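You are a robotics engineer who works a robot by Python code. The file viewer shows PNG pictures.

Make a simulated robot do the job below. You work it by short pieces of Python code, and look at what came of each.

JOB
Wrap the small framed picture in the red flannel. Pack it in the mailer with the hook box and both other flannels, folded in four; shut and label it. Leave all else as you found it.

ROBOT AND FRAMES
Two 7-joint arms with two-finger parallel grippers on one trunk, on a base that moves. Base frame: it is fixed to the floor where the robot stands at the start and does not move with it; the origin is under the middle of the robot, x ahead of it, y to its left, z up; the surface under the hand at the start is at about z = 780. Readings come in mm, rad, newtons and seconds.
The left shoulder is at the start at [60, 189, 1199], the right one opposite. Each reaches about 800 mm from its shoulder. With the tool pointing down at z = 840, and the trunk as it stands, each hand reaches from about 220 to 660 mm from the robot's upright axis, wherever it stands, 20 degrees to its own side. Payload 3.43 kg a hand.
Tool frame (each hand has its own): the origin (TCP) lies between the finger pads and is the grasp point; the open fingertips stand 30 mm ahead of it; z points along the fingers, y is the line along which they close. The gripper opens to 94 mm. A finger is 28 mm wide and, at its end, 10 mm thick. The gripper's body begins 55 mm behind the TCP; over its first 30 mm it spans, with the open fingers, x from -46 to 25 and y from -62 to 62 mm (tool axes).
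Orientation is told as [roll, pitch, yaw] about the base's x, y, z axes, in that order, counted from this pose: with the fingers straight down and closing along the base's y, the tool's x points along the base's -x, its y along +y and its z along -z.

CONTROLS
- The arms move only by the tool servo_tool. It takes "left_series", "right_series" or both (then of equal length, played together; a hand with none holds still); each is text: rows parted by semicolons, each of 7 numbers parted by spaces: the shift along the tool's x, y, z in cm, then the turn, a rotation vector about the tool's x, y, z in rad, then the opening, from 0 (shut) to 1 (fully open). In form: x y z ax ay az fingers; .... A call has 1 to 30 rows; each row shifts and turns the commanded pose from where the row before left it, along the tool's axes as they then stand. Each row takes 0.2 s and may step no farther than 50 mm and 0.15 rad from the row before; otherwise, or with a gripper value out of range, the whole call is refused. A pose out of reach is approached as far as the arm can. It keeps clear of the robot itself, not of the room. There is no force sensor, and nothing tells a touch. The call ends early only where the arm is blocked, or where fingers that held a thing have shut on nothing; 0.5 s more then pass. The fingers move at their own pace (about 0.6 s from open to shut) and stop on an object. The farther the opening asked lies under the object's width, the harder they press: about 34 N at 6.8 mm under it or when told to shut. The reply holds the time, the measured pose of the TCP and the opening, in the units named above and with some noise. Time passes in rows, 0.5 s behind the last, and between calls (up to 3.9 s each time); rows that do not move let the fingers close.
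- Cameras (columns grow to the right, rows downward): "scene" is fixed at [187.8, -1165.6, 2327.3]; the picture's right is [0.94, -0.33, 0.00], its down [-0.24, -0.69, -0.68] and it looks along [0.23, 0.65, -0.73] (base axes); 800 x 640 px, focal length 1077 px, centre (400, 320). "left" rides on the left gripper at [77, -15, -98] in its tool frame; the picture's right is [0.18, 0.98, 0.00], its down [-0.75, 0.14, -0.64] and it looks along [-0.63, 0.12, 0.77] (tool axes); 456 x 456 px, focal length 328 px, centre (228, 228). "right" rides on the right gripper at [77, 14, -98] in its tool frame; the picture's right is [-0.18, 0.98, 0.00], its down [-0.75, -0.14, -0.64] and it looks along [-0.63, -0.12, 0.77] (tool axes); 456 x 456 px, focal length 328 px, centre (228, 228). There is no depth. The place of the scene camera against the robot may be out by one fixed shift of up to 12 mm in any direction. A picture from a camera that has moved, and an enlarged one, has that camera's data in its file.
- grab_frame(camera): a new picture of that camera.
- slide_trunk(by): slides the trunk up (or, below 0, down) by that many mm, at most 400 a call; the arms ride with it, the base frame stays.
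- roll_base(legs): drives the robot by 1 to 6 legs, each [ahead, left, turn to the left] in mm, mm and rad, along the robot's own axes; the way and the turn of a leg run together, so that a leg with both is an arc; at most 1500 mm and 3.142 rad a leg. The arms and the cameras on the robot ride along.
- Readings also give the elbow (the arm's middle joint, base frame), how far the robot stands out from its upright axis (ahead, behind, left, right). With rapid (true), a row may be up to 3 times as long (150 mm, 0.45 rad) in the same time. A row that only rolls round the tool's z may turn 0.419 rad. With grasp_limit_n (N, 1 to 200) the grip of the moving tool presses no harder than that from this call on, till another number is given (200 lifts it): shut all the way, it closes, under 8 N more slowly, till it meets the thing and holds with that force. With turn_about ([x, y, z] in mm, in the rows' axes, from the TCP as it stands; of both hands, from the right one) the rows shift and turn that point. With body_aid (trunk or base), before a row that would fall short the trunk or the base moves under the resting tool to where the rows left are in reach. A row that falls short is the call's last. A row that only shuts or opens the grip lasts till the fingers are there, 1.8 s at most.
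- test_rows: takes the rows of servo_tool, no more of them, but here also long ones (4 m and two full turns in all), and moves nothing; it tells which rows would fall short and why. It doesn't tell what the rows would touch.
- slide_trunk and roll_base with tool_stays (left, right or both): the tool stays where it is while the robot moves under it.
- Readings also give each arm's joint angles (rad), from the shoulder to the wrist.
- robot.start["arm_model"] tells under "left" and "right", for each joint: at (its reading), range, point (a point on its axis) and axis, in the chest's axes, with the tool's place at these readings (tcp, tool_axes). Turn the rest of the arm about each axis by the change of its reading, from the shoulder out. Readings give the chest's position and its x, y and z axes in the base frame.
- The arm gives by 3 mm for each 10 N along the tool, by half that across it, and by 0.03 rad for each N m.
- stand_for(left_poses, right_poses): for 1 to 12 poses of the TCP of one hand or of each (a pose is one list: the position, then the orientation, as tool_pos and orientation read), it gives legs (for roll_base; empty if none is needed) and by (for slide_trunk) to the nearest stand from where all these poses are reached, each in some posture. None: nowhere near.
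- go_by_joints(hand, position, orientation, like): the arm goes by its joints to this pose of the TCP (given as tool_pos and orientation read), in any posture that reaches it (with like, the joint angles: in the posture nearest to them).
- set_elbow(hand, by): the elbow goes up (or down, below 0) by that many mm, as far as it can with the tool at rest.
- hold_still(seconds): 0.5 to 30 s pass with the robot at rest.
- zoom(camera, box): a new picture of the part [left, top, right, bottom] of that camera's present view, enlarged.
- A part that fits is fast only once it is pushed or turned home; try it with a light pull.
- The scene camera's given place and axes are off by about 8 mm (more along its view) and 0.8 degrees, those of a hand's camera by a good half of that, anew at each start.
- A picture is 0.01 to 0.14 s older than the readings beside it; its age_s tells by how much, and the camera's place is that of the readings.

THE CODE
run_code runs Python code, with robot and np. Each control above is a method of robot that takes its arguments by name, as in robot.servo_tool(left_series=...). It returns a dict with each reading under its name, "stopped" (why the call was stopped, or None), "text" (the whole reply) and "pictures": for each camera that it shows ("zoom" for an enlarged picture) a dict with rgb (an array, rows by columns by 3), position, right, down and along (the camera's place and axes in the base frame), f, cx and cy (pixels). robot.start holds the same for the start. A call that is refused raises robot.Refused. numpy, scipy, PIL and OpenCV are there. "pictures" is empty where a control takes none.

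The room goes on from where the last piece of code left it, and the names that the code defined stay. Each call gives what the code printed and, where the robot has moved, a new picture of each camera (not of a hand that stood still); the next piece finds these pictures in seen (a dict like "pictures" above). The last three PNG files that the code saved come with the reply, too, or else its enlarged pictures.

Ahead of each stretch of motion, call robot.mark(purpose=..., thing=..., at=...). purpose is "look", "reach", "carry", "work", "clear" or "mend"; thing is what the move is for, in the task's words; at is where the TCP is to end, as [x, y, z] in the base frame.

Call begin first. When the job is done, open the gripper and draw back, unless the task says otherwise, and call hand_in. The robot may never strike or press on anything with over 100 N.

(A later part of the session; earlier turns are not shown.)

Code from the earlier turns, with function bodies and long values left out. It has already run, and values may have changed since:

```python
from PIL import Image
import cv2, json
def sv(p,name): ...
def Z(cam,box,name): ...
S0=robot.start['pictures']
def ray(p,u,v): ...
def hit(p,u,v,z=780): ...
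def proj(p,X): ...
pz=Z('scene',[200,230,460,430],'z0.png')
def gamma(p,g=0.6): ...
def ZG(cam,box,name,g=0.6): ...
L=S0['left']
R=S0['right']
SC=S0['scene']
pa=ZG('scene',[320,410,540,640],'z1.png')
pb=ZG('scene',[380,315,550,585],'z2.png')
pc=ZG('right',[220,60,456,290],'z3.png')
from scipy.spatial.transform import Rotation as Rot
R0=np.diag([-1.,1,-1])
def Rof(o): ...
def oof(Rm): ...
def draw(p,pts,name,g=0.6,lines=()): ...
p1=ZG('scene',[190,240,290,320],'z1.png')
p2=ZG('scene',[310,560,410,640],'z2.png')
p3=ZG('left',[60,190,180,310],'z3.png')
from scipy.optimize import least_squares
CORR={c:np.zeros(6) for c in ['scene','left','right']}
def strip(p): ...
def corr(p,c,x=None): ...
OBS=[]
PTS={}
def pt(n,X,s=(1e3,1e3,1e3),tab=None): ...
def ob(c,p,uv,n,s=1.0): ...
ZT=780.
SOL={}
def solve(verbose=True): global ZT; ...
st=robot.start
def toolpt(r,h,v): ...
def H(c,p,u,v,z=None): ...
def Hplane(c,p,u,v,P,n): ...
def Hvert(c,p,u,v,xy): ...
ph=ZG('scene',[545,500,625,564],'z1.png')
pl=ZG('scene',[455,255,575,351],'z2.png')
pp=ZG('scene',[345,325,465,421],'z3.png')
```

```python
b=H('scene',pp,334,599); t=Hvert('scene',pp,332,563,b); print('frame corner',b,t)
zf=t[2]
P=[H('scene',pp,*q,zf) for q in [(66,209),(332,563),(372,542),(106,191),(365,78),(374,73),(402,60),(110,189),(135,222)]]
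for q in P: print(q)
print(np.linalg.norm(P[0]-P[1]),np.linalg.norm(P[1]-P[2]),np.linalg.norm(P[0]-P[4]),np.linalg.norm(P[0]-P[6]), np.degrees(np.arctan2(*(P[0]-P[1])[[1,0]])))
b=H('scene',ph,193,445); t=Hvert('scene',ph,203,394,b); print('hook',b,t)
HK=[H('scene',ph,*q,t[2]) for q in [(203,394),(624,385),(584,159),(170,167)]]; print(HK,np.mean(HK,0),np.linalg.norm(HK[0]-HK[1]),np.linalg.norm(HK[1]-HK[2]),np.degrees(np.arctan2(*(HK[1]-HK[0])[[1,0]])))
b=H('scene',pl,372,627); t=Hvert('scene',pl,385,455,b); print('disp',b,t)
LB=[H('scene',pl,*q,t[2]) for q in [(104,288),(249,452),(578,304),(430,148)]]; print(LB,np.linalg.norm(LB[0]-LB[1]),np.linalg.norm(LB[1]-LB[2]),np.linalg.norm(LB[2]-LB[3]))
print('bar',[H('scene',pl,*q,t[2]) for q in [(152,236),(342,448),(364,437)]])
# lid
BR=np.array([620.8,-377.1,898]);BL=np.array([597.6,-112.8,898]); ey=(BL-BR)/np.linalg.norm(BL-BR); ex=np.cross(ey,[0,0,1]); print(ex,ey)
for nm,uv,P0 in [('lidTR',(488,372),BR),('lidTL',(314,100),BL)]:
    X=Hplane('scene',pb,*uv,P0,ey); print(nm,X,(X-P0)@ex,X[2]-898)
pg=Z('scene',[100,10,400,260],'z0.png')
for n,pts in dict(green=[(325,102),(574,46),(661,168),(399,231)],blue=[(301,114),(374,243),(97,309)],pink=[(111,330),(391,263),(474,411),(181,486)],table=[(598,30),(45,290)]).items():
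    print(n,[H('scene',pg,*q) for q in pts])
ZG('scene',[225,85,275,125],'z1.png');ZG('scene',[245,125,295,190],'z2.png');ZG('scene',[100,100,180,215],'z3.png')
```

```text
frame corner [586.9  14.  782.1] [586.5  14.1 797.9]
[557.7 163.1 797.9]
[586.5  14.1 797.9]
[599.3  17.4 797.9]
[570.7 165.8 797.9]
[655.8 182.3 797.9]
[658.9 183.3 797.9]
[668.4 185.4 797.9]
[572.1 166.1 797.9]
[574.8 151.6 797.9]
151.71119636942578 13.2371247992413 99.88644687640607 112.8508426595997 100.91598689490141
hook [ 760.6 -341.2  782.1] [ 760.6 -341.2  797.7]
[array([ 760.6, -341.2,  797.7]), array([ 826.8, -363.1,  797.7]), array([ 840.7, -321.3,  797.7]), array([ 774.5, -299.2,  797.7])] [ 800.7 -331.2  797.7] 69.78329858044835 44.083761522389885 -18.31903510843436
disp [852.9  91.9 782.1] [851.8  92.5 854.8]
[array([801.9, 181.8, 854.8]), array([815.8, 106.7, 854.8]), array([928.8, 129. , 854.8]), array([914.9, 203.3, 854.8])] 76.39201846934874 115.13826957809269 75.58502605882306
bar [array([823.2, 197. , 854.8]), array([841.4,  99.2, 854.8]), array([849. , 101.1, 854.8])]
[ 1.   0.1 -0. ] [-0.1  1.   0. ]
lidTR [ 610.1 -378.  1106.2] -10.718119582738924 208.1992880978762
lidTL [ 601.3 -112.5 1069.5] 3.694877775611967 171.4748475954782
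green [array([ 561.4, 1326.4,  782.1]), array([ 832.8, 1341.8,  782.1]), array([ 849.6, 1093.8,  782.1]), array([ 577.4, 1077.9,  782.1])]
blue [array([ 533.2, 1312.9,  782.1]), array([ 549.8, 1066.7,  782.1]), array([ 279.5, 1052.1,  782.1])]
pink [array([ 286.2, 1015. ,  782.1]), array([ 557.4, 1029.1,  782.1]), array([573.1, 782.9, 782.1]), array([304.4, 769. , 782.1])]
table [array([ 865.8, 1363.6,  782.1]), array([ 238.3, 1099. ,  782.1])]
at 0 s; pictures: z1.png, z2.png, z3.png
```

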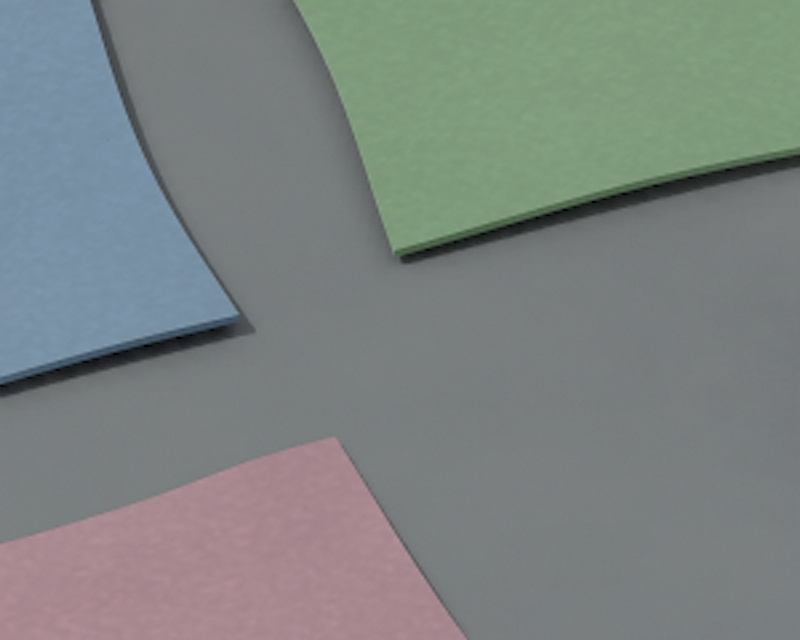

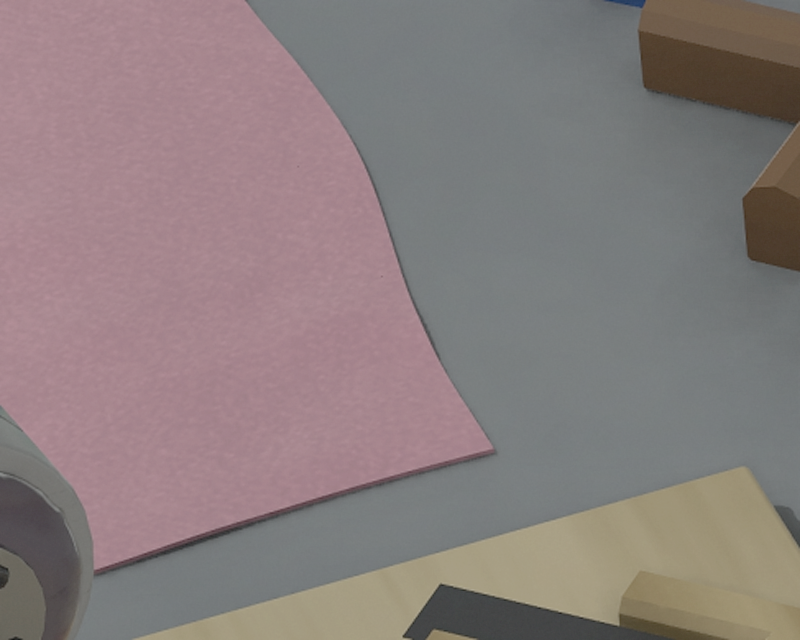

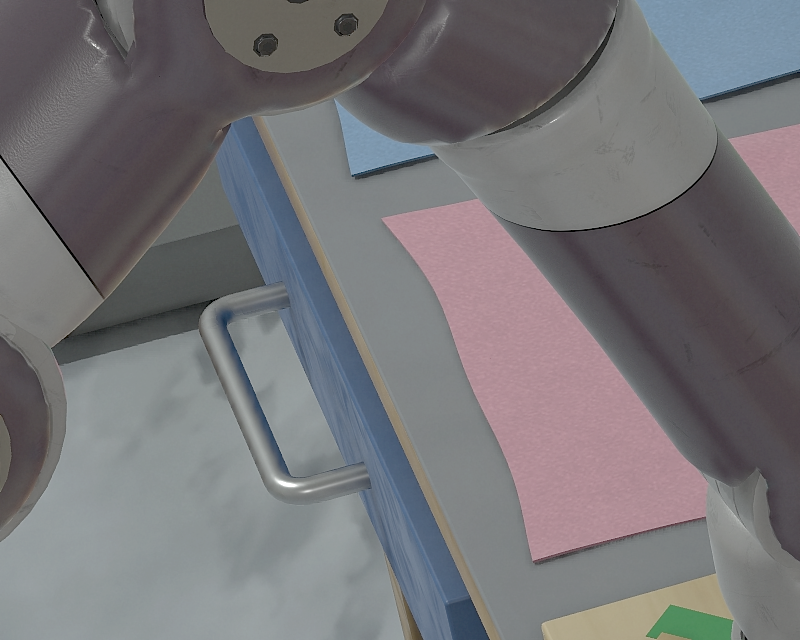

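```python
pb1=ZG('scene',[0,400,360,640],'z1.png',0.5);pb2=ZG('scene',[100,130,340,540],'z2.png',0.5)
CMD={h:(np.array(st[h+'_tool_pos'],float),Rof(st[h+'_orientation']),1.0) for h in ['left','right']}
LAST=st
def OR(r=0,p=0,y=0): return Rof(np.radians([r,p,y]))
def rows_from(h,poses):
    p,Rm,g=CMD[h]; out=[]
    for (p2,R2,g2) in poses:
        d=Rm.T@(np.array(p2)-p)/10; w=Rot.from_matrix(Rm.T@R2).as_rotvec()
        out.append(' '.join('%.4f'%v for v in d)+' '+' '.join('%.5f'%v for v in w)+' %.4f'%g2)
        p,Rm=np.array(p2),R2
    return '; '.join(out)
def slerp(Ra,Rb,t): return Ra@Rot.from_rotvec(Rot.from_matrix(Ra.T@Rb).as_rotvec()*t).as_matrix()
def dense(start,wps,blend=40,n=60):
    # wps: list of (pos,R or None,grip or None); returns a dense, corner-rounded path
    K=[(np.array(start[0],float),start[1],start[2])]
    for w in wps:
        K.append((np.array(w[0],float) if w[0] is not None else K[-1][0], w[1] if len(w)>1 and w[1] is not None else K[-1][1], w[2] if len(w)>2 and w[2] is not None else K[-1][2]))
    def lin(a,b,t): return (a[0]+(b[0]-a[0])*t,slerp(a[1],b[1],t),a[2]+(b[2]-a[2])*t)
    def ln(a,b): return max(np.linalg.norm(b[0]-a[0]),300*np.linalg.norm(Rot.from_matrix(a[1].T@b[1]).as_rotvec()),1e-6)
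    out=[K[0]]; cur=K[0]
    for i in range(1,len(K)):
        if i<len(K)-1 and blend>0:
            a=lin(K[i],K[i-1],min(.5,blend/ln(K[i],K[i-1]))); b=lin(K[i],K[i+1],min(.5,blend/ln(K[i],K[i+1])))
            out+=[lin(cur,a,t) for t in np.linspace(0,1,n)[1:]]
            out+=[lin(lin(a,K[i],t),lin(K[i],b,t),t) for t in np.linspace(0,1,n//2)[1:]]; cur=b
        else:
            out+=[lin(cur,K[i],t) for t in np.linspace(0,1,n)[1:]]; cur=K[i]
    return out
def arclen(D,step,rstep):
    return np.concatenate([[0],np.cumsum([max(np.linalg.norm(b[0]-a[0])/step,np.linalg.norm(Rot.from_matrix(a[1].T@b[1]).as_rotvec())/rstep,1e-7) for a,b in zip(D[:-1],D[1:])])])
def profile(N):
    w=np.ones(N)
    if N>=3: w[0]=.55; w[-1]=.4
    if N>=6: w[-2]=.75
    return w
def nrows(Ltot):
    N=1
    while profile(N).sum()<Ltot: N+=1
    return N
def sample(D,s,N):
    w=profile(N); u=np.cumsum(w)/w.sum()*s[-1]; out=[]
    for x in u:
        i=min(max(np.searchsorted(s,x),1),len(s)-1); t=np.clip((x-s[i-1])/(s[i]-s[i-1]),0,1); a,b=D[i-1],D[i]
        out.append((a[0]+(b[0]-a[0])*t,slerp(a[1],b[1],t),a[2]+(b[2]-a[2])*t))
    return out
def plan(left=None,right=None,step=45,rstep=.14,blend=40,start=None):
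    W={h:w for h,w in (('left',left),('right',right)) if w}
    D={h:dense((start or CMD)[h],W[h],blend) for h in W}; s={h:arclen(D[h],step,rstep) for h in W}
    N=max(nrows(s[h][-1]) for h in W)
    return {h:sample(D[h],s[h],N) for h in W}
def show(r,hs=('left','right')):
    for h in hs:
        p=np.array(r[h+'_tool_pos']); print(h,p,np.degrees(r[h+'_orientation']),'w',r[h+'_gripper_width'],'err',p-CMD[h][0],'j',np.round(r[h+'_joint angles'],2).tolist())
    print('t',r['time'],'stopped',r['stopped'],'base',r['robot x, y, heading'],'chest z',r['chest position'][2])
def sync(r,hs=('left','right')):
    for h in hs: CMD[h]=(np.array(r[h+'_tool_pos'],float),Rof(r[h+'_orientation']),CMD[h][2])
def run(P,quiet=False,**kw):
    global LAST
    N=len(next(iter(P.values())))
    k=int(np.ceil(N/30)); sz=int(np.ceil(N/k))
    for i in range(0,N,sz):
        r=robot.servo_tool(**{h+'_series':rows_from(h,P[h][i:i+sz]) for h in P},**kw); LAST=r
        for h in P: CMD[h]=P[h][i:i+sz][-1]
        if r['stopped'] or 'short' in r['text']:
            print('!!',r['text']); show(r,P.keys()); sync(r,P.keys()); return r
    if not quiet: show(r,P.keys())
    return r
def test(P):
    N=len(next(iter(P.values()))); idx=sorted(set(np.linspace(0,N-1,min(N,30)).round().astype(int)))
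    r=robot.test_rows(**{h+'_series':rows_from(h,[P[h][i] for i in idx]) for h in P}); print(N,'rows:',r['text'][:900]); return r
def go(left=None,right=None,step=45,rstep=.14,blend=40,**kw): return run(plan(left,right,step,rstep,blend),**kw)
def grip(left=None,right=None,**kw):
    return run({h:[(CMD[h][0],CMD[h][1],g)] for h,g in (('left',left),('right',right)) if g is not None},**kw)
P=plan(right=[([380,-400,1200],OR(-40,-10,-25))]); test(P)
```

```text
8 rows: right hand would fall short: row 7, 8 (row 7: joint 6 at its end (1 is at the shoulder); short by 17.0 mm and 0.087 rad; another posture of the arm reaches the last pose; with body_aid the robot looks for a place from which the rows are in reach)
at 0 s; pictures: scene, z1.png, z2.png
```

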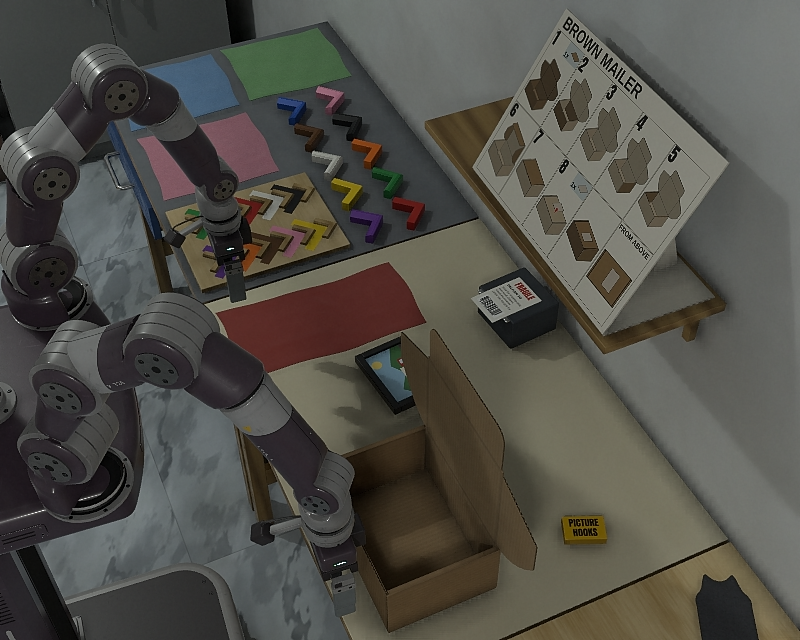

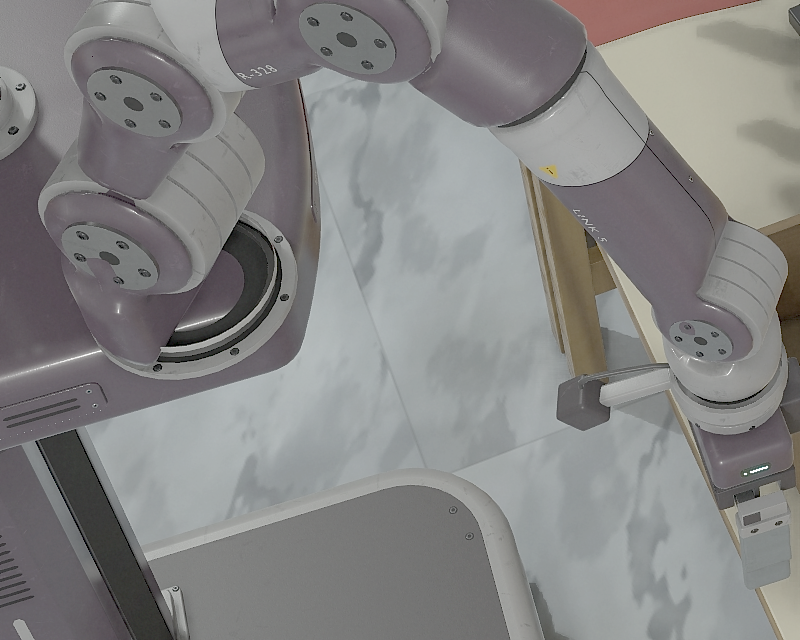

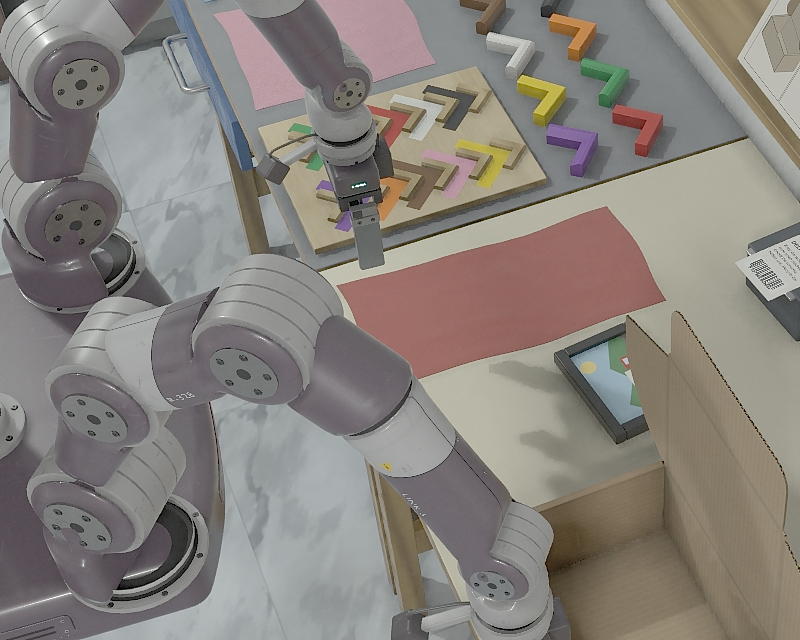

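```python
for z in (150,250,350): print(z,H('scene',pb1,420,470,z),H('scene',pb1,490,500,z),H('scene',pb1,530,620,z),H('scene',pb1,150,545,z))
print('legs',H('scene',pb1,562,352,0),H('scene',pb1,600,378,0))
print('chest front',H('scene',pb1,320,220,1050),H('scene',pb1,295,365,1000),H('scene',pb1,300,80,1050))
CAMT={}
for h in ['left','right']:
    p=S0[h]; Rt=Rof(st[h+'_orientation']); CAMT[h]=(Rt.T@(p['position']-np.array(st[h+'_tool_pos'])),Rt.T@np.array([p['right'],p['down'],p['along']]).T)
def vcam(h,pos,Rt):
    M=Rt@CAMT[h][1]; return dict(position=np.array(pos)+Rt@CAMT[h][0],right=M[:,0],down=M[:,1],along=M[:,2],f=328.3,cx=228.,cy=228.)
RT=[[381,-480,782],[1021,-425,782],[1100,-1320,782],[460,-1375,782],[740,-900,782]]
for pos,o in [([380,-430,1130],(-45,-25,0)),([380,-430,1100],(0,-40,-55)),([380,-430,1130],(0,-45,-55)),([400,-450,1150],(0,-45,-55))]:
    print(pos,o,[proj(vcam('right',pos,OR(*o)),X).round() for X in RT]); test(plan(right=[(pos,OR(*o))]))
```

```text
150 [155.5 240.9 150. ] [216.2 181.7 150. ] [223.3  36.8 150. ] [-121.2  247.9  150. ]
250 [156.9 176.6 250. ] [214.8 120.1 250. ] [221.6 -18.2 250. ] [-107.1  183.3  250. ]
350 [158.3 112.3 350. ] [213.5  58.5 350. ] [219.9 -73.2 350. ] [-93.  118.6 350. ]
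legs [340.2 435.3   0. ] [372.6 386.2   0. ]
chest front [ 144.7 -127.7 1050. ] [ 106.2 -200.1 1000. ] [ 153.3   -1.2 1050. ]
[380, -430, 1130] (-45, -25, 0) [array([ 475., -252.]), array([470., 228.]), array([204., 156.]), array([59., -4.]), array([242.,  99.])]
8 rows: every row is in reach
[380, -430, 1100] (0, -40, -55) [array([ 141., -209.]), array([596.,   1.]), array([279., 193.]), array([105., 193.]), array([258., 133.])]
10 rows: every row is in reach
[380, -430, 1130] (0, -45, -55) [array([ 118., -320.]), array([603., -55.]), array([275., 159.]), array([ 98., 159.]), array([253.,  93.])]
11 rows: every row is in reach
[400, -450, 1150] (0, -45, -55) [array([  82., -436.]), array([617., -88.]), array([273., 152.]), array([ 91., 151.]), array([249.,  79.])]
11 rows: every row is in reach
at 0 s; pictures: scene
```

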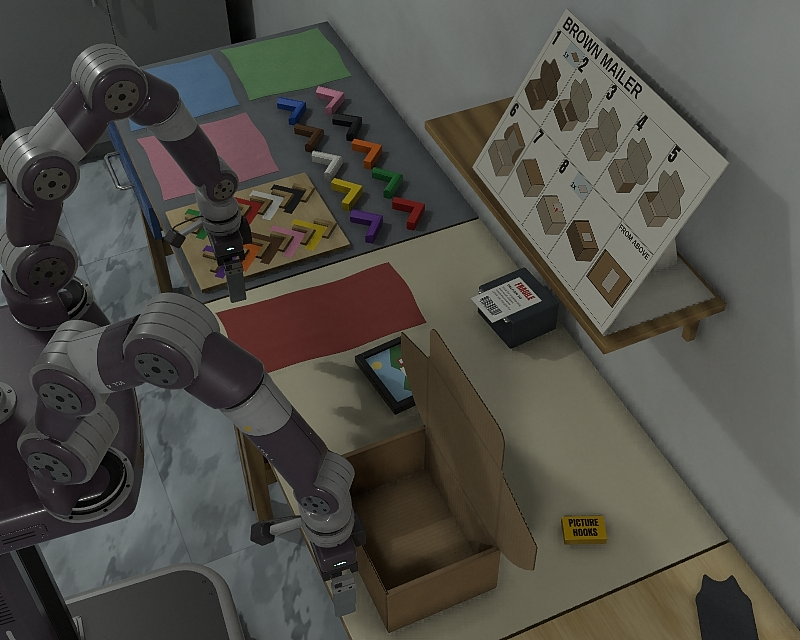

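```python
robot.mark(purpose='look',thing='the other two flannels (right table)',at=[375,-425,1110])
r=go(right=[([375,-425,1110],OR(0,-32,-58))])
print(r['text'])
```

```text
right [ 373.6 -424.1 1111.1] [  0.3 -32.  -58.3] w 94.0 err [-1.4  0.9  1.1] j [0.51, -0.2, 0.79, 1.82, -0.88, 0.33, 1.29]
t 3.0 stopped None base [2.7, -3.4, -0.001] chest z 1198.3
time: 3.0
left_tool_pos: [362.7, 262.6, 1006.6]
left_orientation: [0.002, -0.005, 0.005]
left_gripper_width: 94.0
left_joint angles: [0.241, 0.284, 0.424, 2.042, 0.0, 0.386, -0.234]
left_elbow: [228.9, 230.1, 1449.0]
right_tool_pos: [373.6, -424.1, 1111.1]
right_orientation: [0.005, -0.558, -1.017]
right_gripper_width: 94.0
right_joint angles: [0.513, -0.195, 0.794, 1.822, -0.876, 0.333, 1.286]
right_elbow: [135.8, -232.0, 1465.9]
right joints allow a turn about the tool's z of: [1.745, -4.712]
trunk travel left (down, up): [-771.0, 219.0]
robot x, y, heading: [2.7, -3.4, -0.001]
stands out: [440.0, 230.0, 320.0, 480.0]
chest position: [1.1, -0.1, 1198.3]
chest axes: [[1.0, 0.0, -0.001], [0.0, 1.0, 0.0001], [0.001, -0.0001, 1.0]]
at 3 s; pictures: scene, right
```

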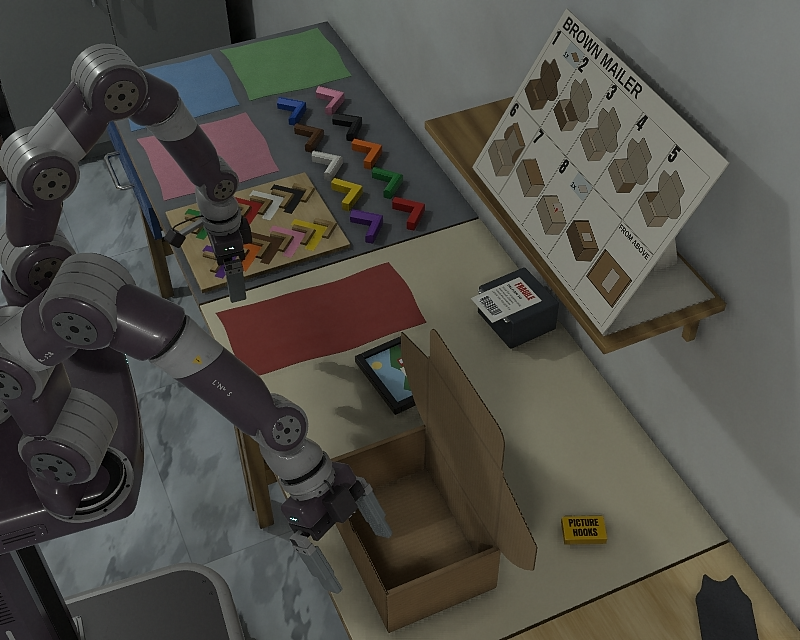

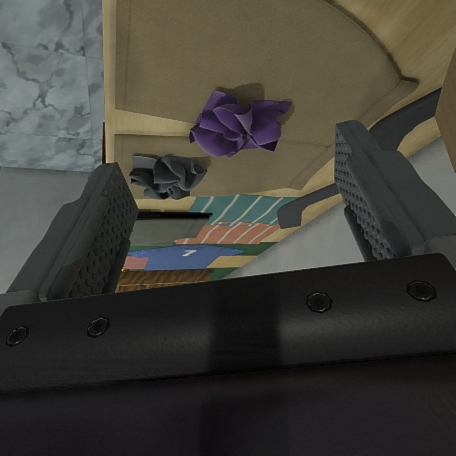

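```python
def ZR(cam,box,name,g=0.6,scale=2):
    r=robot.zoom(camera=cam,box=box); p=r['pictures']['zoom']; im=gamma(p,g)[::-1,::-1]
    Image.fromarray(im).resize((im.shape[1]*scale,im.shape[0]*scale),Image.LANCZOS).save(name); return p
q1=ZR('right',[100,60,310,270],'z1.png');q2=ZR('right',[180,65,300,185],'z2.png');q3=ZR('right',[110,180,330,300],'z3.png')
Rl=seen['right']
print(H('right',Rl,190,130),H('right',Rl,293,103),H('right',Rl,220,88),H('right',Rl,235,150,810),H('right',Rl,132,165),H('right',Rl,207,168),H('right',Rl,168,195,810))
print(H('right',Rl,115,108),H('right',Rl,115,133),H('right',Rl,300,190),H('right',Rl,140,212))
```

```text
[ 499.8 -814.4  782.1] [ 650.5 -694.8  782.1] [ 514.  -697.1  782.1] [ 590.6 -817.4  810. ] [ 414.5 -966.3  782.1] [ 579.2 -943.7  782.1] [  510.4 -1044.9   810. ]
[ 364.2 -788.   782.1] [ 370.2 -857.4  782.1] [  882.  -1006.6   782.1] [  472.3 -1233.7   782.1]
at 3 s; pictures: z1.png, z2.png, z3.png
```

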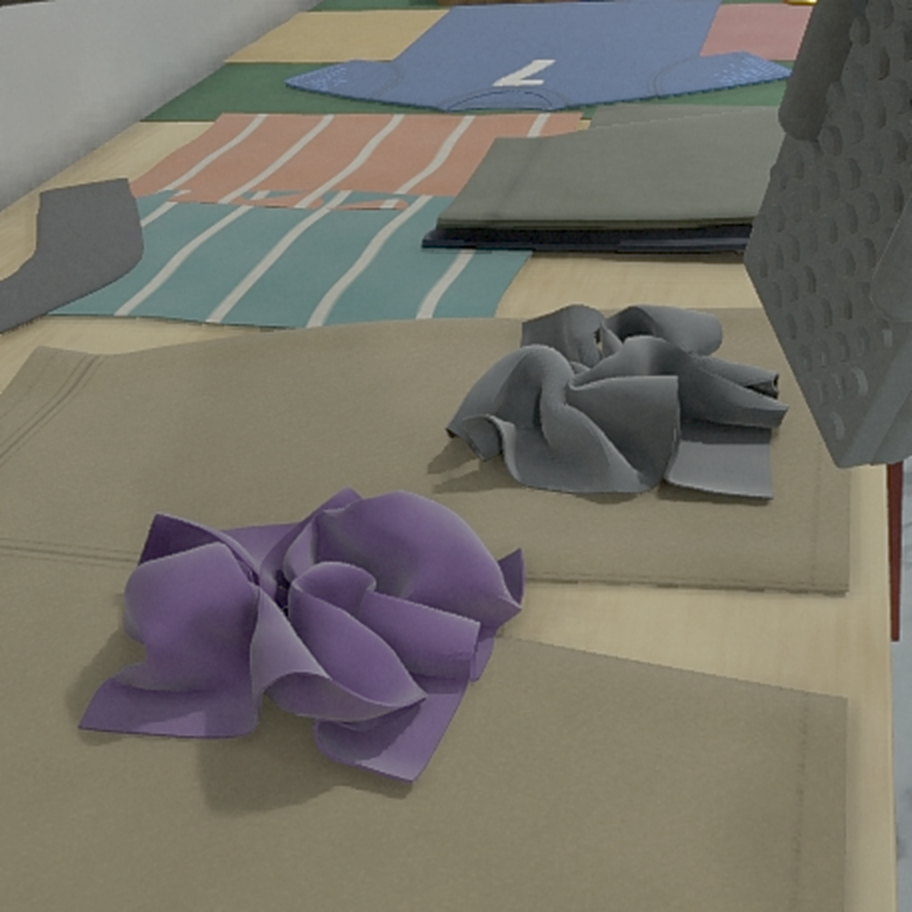

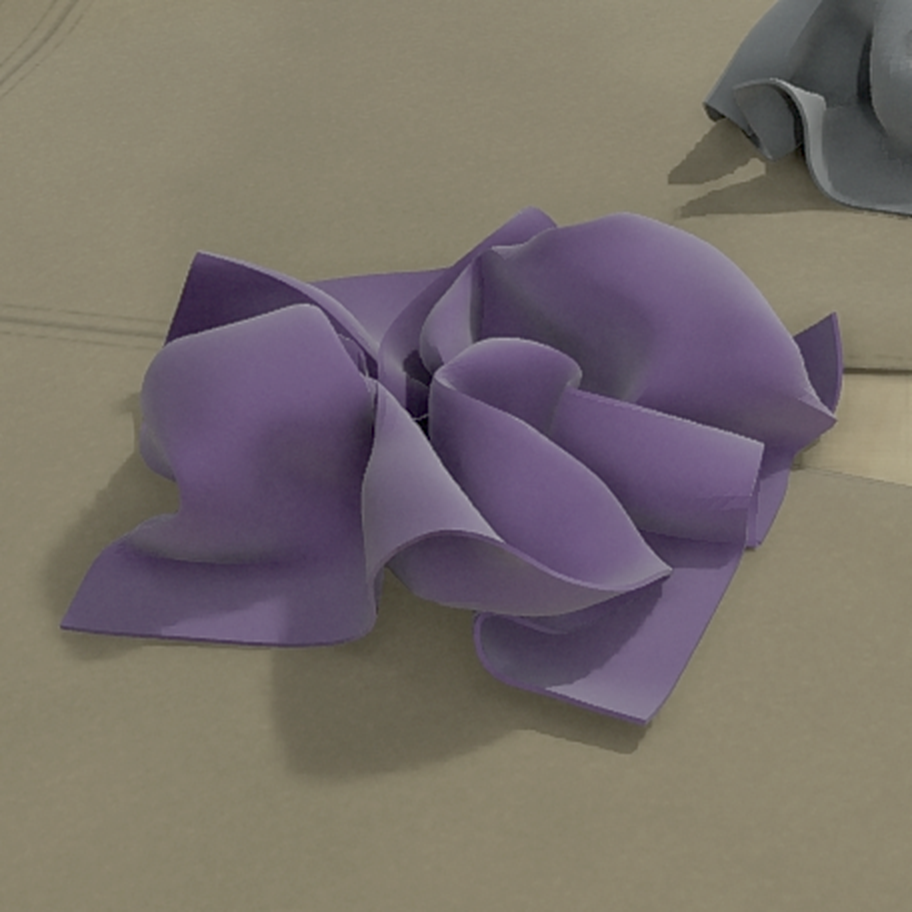

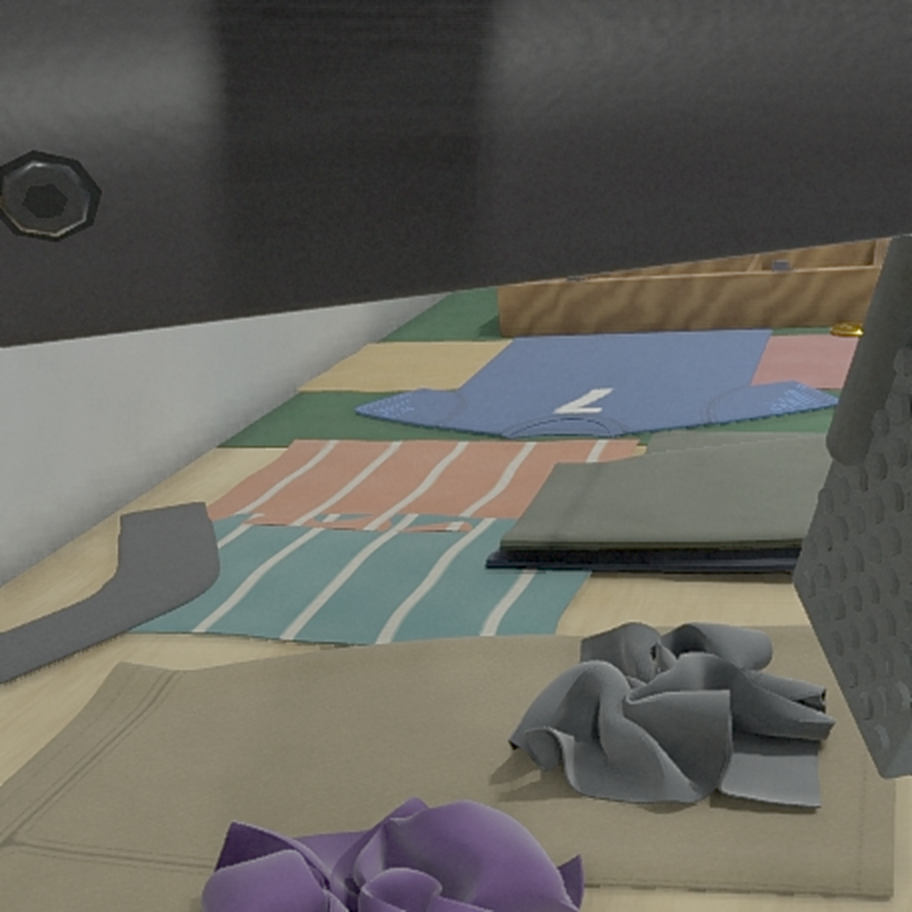

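```python
def enh(p,k=5,s=25):
    g=p['rgb'].astype(np.float32).sum(2); b=cv2.GaussianBlur(g,(0,0),s); g=cv2.GaussianBlur(g,(0,0),0.8)
    return np.clip(128+128*k*(g-b)/b,0,255).astype(np.uint8)
a=robot.zoom(camera='scene',box=[260,265,393,372])['pictures']['zoom']
b=robot.zoom(camera='scene',box=[220,20,353,127])['pictures']['zoom']
Image.fromarray(np.hstack([enh(a,10),enh(b,10)])).save('z1.png')
c=robot.zoom(camera='right',box=[200,85,276,161])['pictures']['zoom']
d=robot.zoom(camera='right',box=[130,135,206,211])['pictures']['zoom']
e=robot.zoom(camera='left',box=[200,60,276,136])['pictures']['zoom']
f=robot.zoom(camera='right',box=[200,210,276,286])['pictures']['zoom']
Image.fromarray(np.vstack([np.hstack([gamma(c)[::-1,::-1],gamma(d)[::-1,::-1],gamma(f)[::-1,::-1]]),np.hstack([np.dstack([enh(x,6,12)[::-1,::-1]]*3) for x in (c,d,e)])])).save('z2.png')
ZR('right',[290,0,456,240],'z3.png')
```

```text
at 3 s; pictures: z1.png, z2.png, z3.png
```

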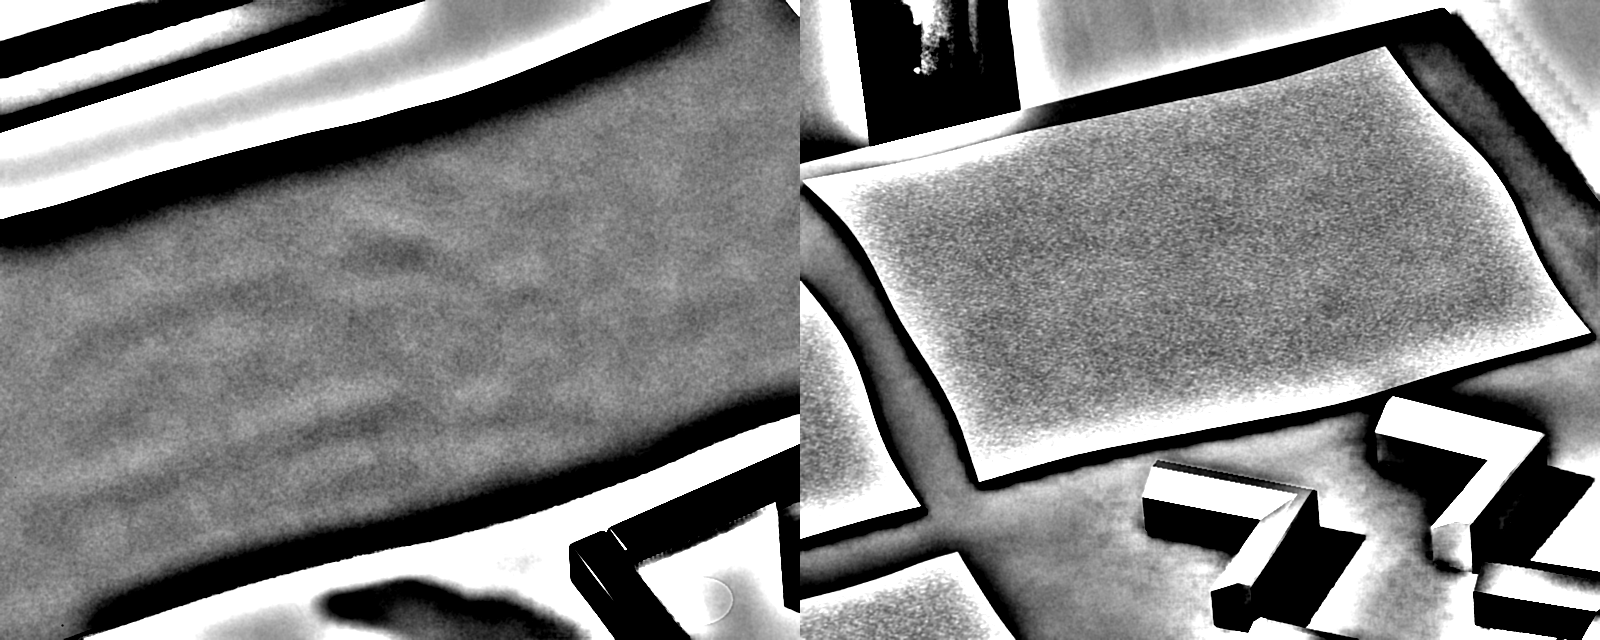

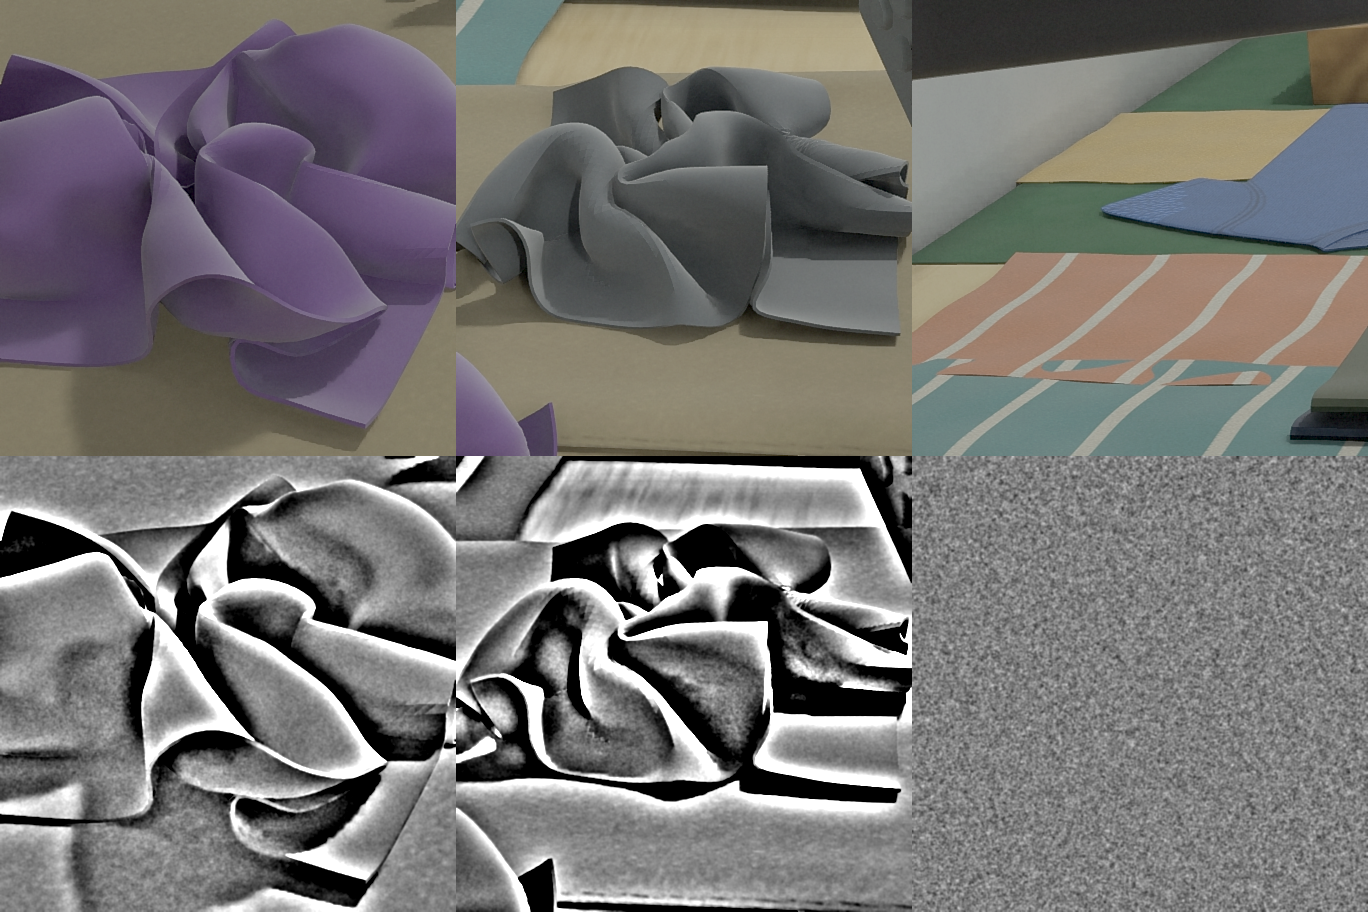

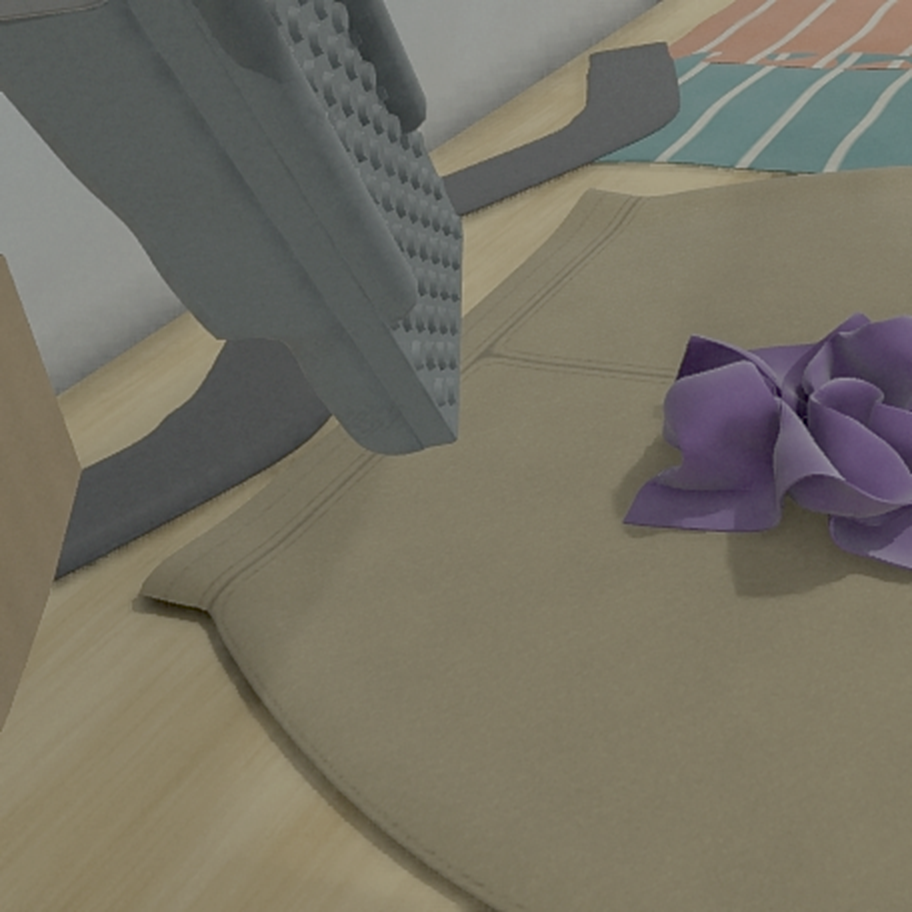

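```python
a=robot.zoom(camera='scene',box=[395,300,435,332])['pictures']['zoom']
b=robot.zoom(camera='scene',box=[245,350,285,382])['pictures']['zoom']
Image.fromarray(np.hstack([gamma(a),gamma(b)])).save('z1.png')
c=robot.zoom(camera='left',box=[130,10,190,70])['pictures']['zoom']
d=robot.zoom(camera='left',box=[320,30,380,90])['pictures']['zoom']
e=robot.zoom(camera='left',box=[230,20,290,80])['pictures']['zoom']
Image.fromarray(np.hstack([gamma(c),gamma(e),gamma(d)])).save('z2.png')
ZG('scene',[0,0,240,192],'z3.png',0.45)
for n,(u,v) in dict(red=(320,315),pink=(240,140),blue=(200,85),green=(290,60)).items(): print(n,SC['rgb'][v-4:v+4,u-4:u+4].reshape(-1,3).mean(0))
```

```text
red [77.5 37.2 33.1]
pink [114.2  80.7  88.3]
blue [ 69.6  94.2 116.7]
green [69.  97.4 66.2]
at 3 s; pictures: z1.png, z2.png, z3.png
```

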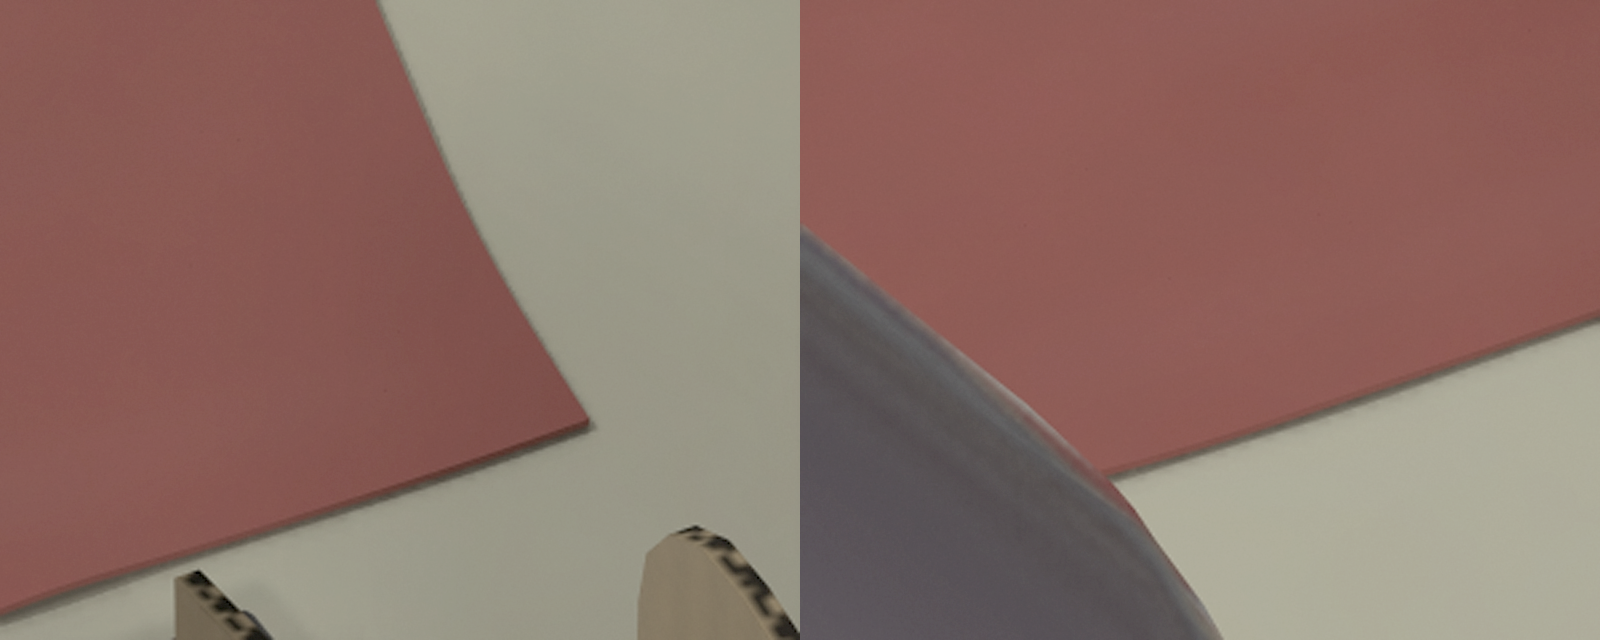

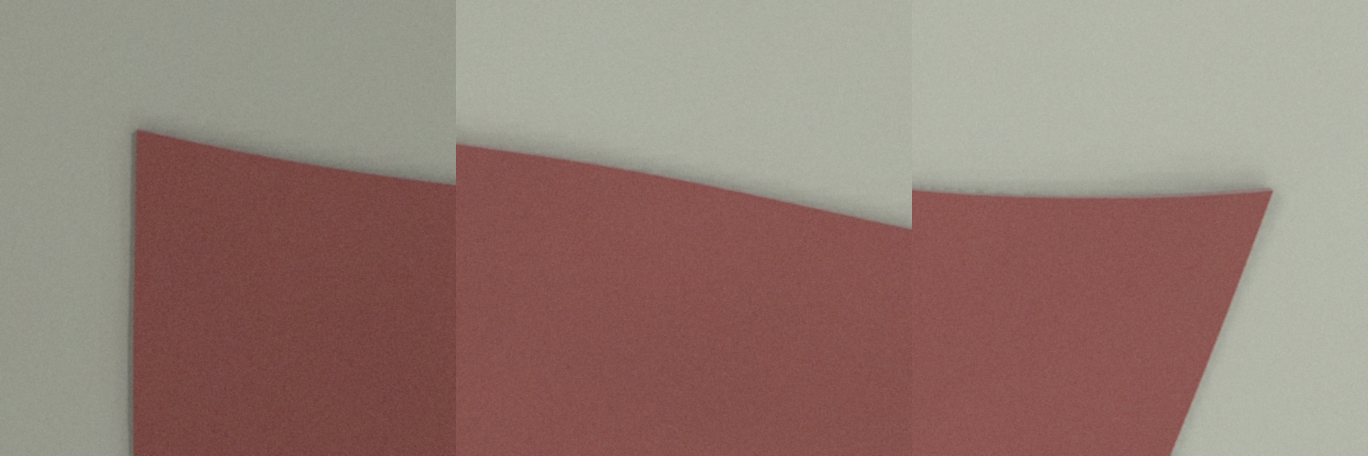

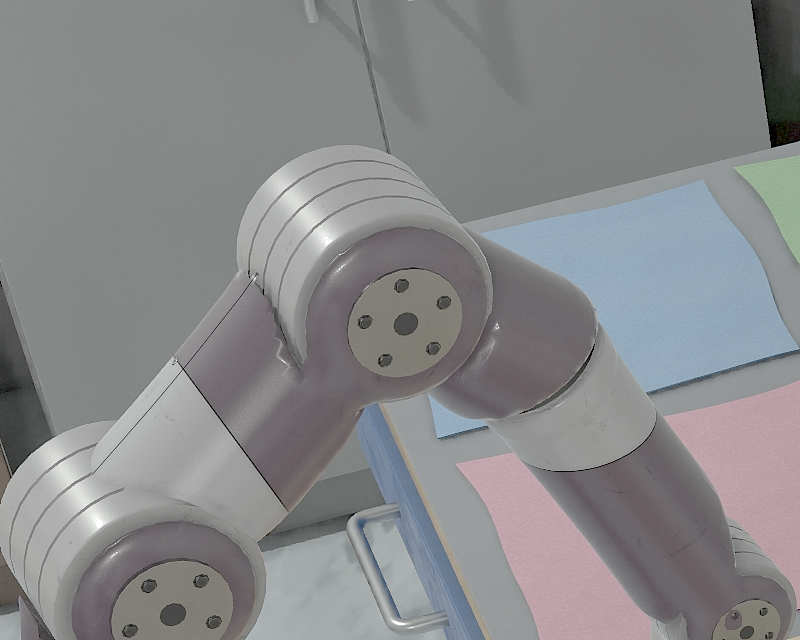

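```python
Rl=seen['right']
pw=ZG('scene',[380,315,560,585],'z1.png'); pw2=ZG('scene',[300,415,440,527],'z2.png')
Bc=(BR+BL)/2
def lidpt(uv,lean,p=pb):
    u=np.sin(lean)*ex+np.cos(lean)*np.array([0,0,1.]); n=np.cross(ey,u); X=Hplane('scene',p,*uv,Bc,n); return np.array([(X-Bc)@ey,(X-Bc)@u])
for l in (-6,-3,0,3,6):
    print(l,{k:lidpt(v,np.radians(l)).round().tolist() for k,v in dict(wL=(249,41),wR=(571,548),wRb=(563,604),cL=(314,100),cR=(488,372),tL=(325,35),tR=(490,290),tm=(400,150)).items()})
print('lid edge seen by right cam',[Hplane('right',Rl,u,v,Bc,ex) for u,v in [(456,14),(442,88),(437,122),(455,180)]])
for x in (590,600,610,620,630):
    r=robot.test_rows(left_series=rows_from('left',[([x,189,812],OR(0,0,-90),1)])); print(x,r['text'][:200])
```

```text
-6 {'wL': [185.0, 190.0], 'wR': [-251.0, 196.0], 'wRb': [-240.0, 114.0], 'cL': [73.0, 247.0], 'cR': [-156.0, 248.0], 'tL': [41.0, 343.0], 'tR': [-164.0, 339.0], 'tm': [-57.0, 342.0]}
-3 {'wL': [210.0, 159.0], 'wR': [-235.0, 165.0], 'wRb': [-231.0, 95.0], 'cL': [103.0, 208.0], 'cR': [-133.0, 209.0], 'tL': [81.0, 293.0], 'tR': [-133.0, 290.0], 'tm': [-21.0, 292.0]}
0 {'wL': [229.0, 137.0], 'wR': [-224.0, 142.0], 'wRb': [-225.0, 81.0], 'cL': [125.0, 181.0], 'cR': [-116.0, 181.0], 'tL': [112.0, 257.0], 'tR': [-109.0, 253.0], 'tm': [6.0, 256.0]}
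3 {'wL': [243.0, 121.0], 'wR': [-215.0, 125.0], 'wRb': [-220.0, 71.0], 'cL': [142.0, 160.0], 'cR': [-104.0, 160.0], 'tL': [135.0, 229.0], 'tR': [-91.0, 226.0], 'tm': [28.0, 228.0]}
6 {'wL': [254.0, 108.0], 'wR': [-208.0, 112.0], 'wRb': [-216.0, 64.0], 'cL': [155.0, 144.0], 'cR': [-93.0, 144.0], 'tL': [154.0, 207.0], 'tR': [-76.0, 204.0], 'tm': [45.0, 206.0]}
lid edge seen by right cam [array([ 625.4, -429.2,  901.6]), array([ 628.2, -461.8,  955.2]), array([ 629.5, -476.4,  982.3]), array([ 629.7, -478.7, 1042.6])]
590 every row is in reach
600 every row is in reach
610 every row is in reach
620 every row is in reach
630 left hand would fall short: row 1 (row 1: joint 6 at its end (1 is at the shoulder); short by 12.0 mm and 0.052 rad; no clear posture reaches the last pose from here; it does with the base 100.0 mm ah
at 3 s; pictures: scene, z1.png, z2.png
```

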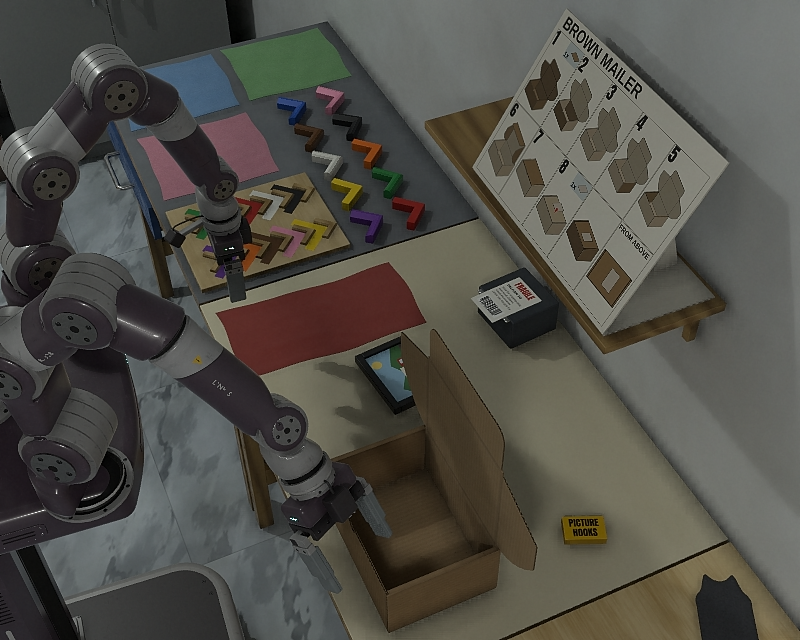

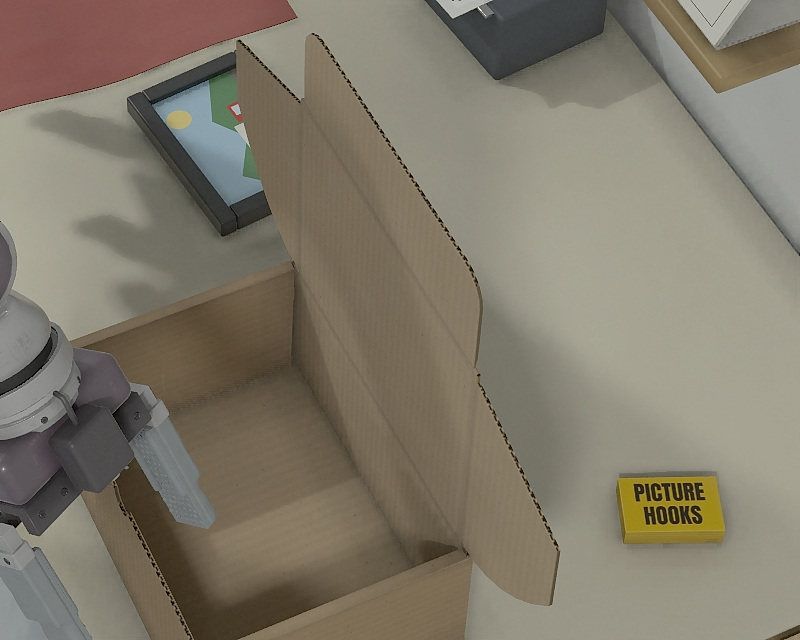

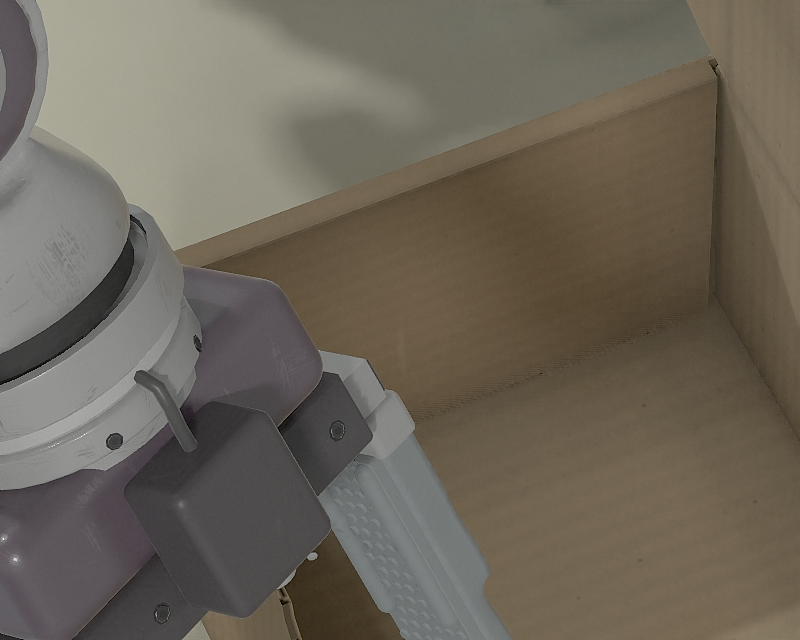

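```python
def Rz(a): return Rot.from_euler('z',a).as_matrix()
def base(): return np.array(LAST['robot x, y, heading'],float)
def tobase(pose,B):  # world pose as seen from stand B -> equivalent pose for present stand
    b=base(); Rr=Rz(b[2]-B[2]); return (Rr@(np.array(pose[0],float)-[B[0],B[1],0])+[b[0],b[1],0],Rr@pose[1],pose[2] if len(pose)>2 else 1)
def testat(B,left=None,right=None,dz=0):
    P={h:[tobase((np.array(q[0])-[0,0,dz],)+tuple(q[1:]),B) for q in w] for h,w in (('left',left),('right',right)) if w}
    r=robot.test_rows(**{h+'_series':rows_from(h,P[h]) for h in P}); print(r['text'][:700]); return r
Cc=np.array([529,298.5,0]); ca=3.6; ux=Rz(np.radians(ca))[:,0]; uy=Rz(np.radians(ca))[:,1]
def C(a,b,z): return Cc+a*ux+b*uy+[0,0,z]
B1=(140,130,np.radians(12))
rr=([460,-78,1020],OR(0,0,60),.5)
testat(B1,left=[([579,90,900],OR(0,0,-79),.5),([579,90,822],OR(0,0,-79),.5),(C(-50,0,825),OR(0,0,-86),.5)],right=[rr,rr,rr])
oL=OR(0,0,ca-90);oR=OR(0,0,ca+90)
Ls=[(C(-172,70,900),oL,.5),(C(-172,70,812),oL,.5),(C(-60,70,930),oL,0),(C(50,70,840),oL,0),(C(172,70,880),oL,.5),(C(172,70,812),oL,.5),(C(60,70,930),oL,0),(C(-50,70,840),oL,0)]
Rs=[(C(-172,-70,900),oR,.5),(C(-172,-70,812),oR,.5),(C(-60,-70,930),oR,0),(C(50,-70,840),oR,0),(C(172,-70,880),oR,.5),(C(172,-70,812),oR,.5),(C(60,-70,930),oR,0),(C(-50,-70,840),oR,0)]
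testat(B1,left=Ls,right=Rs)
def sq(c,ang,half=72,g=.8):
    d=Rz(np.radians(ang))[:,0]; return (np.array(c)-half*d,OR(0,0,ang),g),(np.array(c)+half*d,OR(0,0,ang+180),g)
S=[sq(C(0,0,z),a) for z,a in [(900,ca-90),(900,ca-45),(900,ca),(815,ca),(830,ca-45),(830,ca-90)]]
testat(B1,left=[s[0] for s in S],right=[s[1] for s in S])
```

```text
every row is in reach
right hand would fall short: row 1, 2, 3 (row 1: the arm would meet the robot's body; short by 221.0 mm and 1.03 rad; another posture of the arm reaches the last pose; with body_aid the robot looks for a place from which the rows are in reach)
every row is in reach
at 3 s; pictures: scene
```

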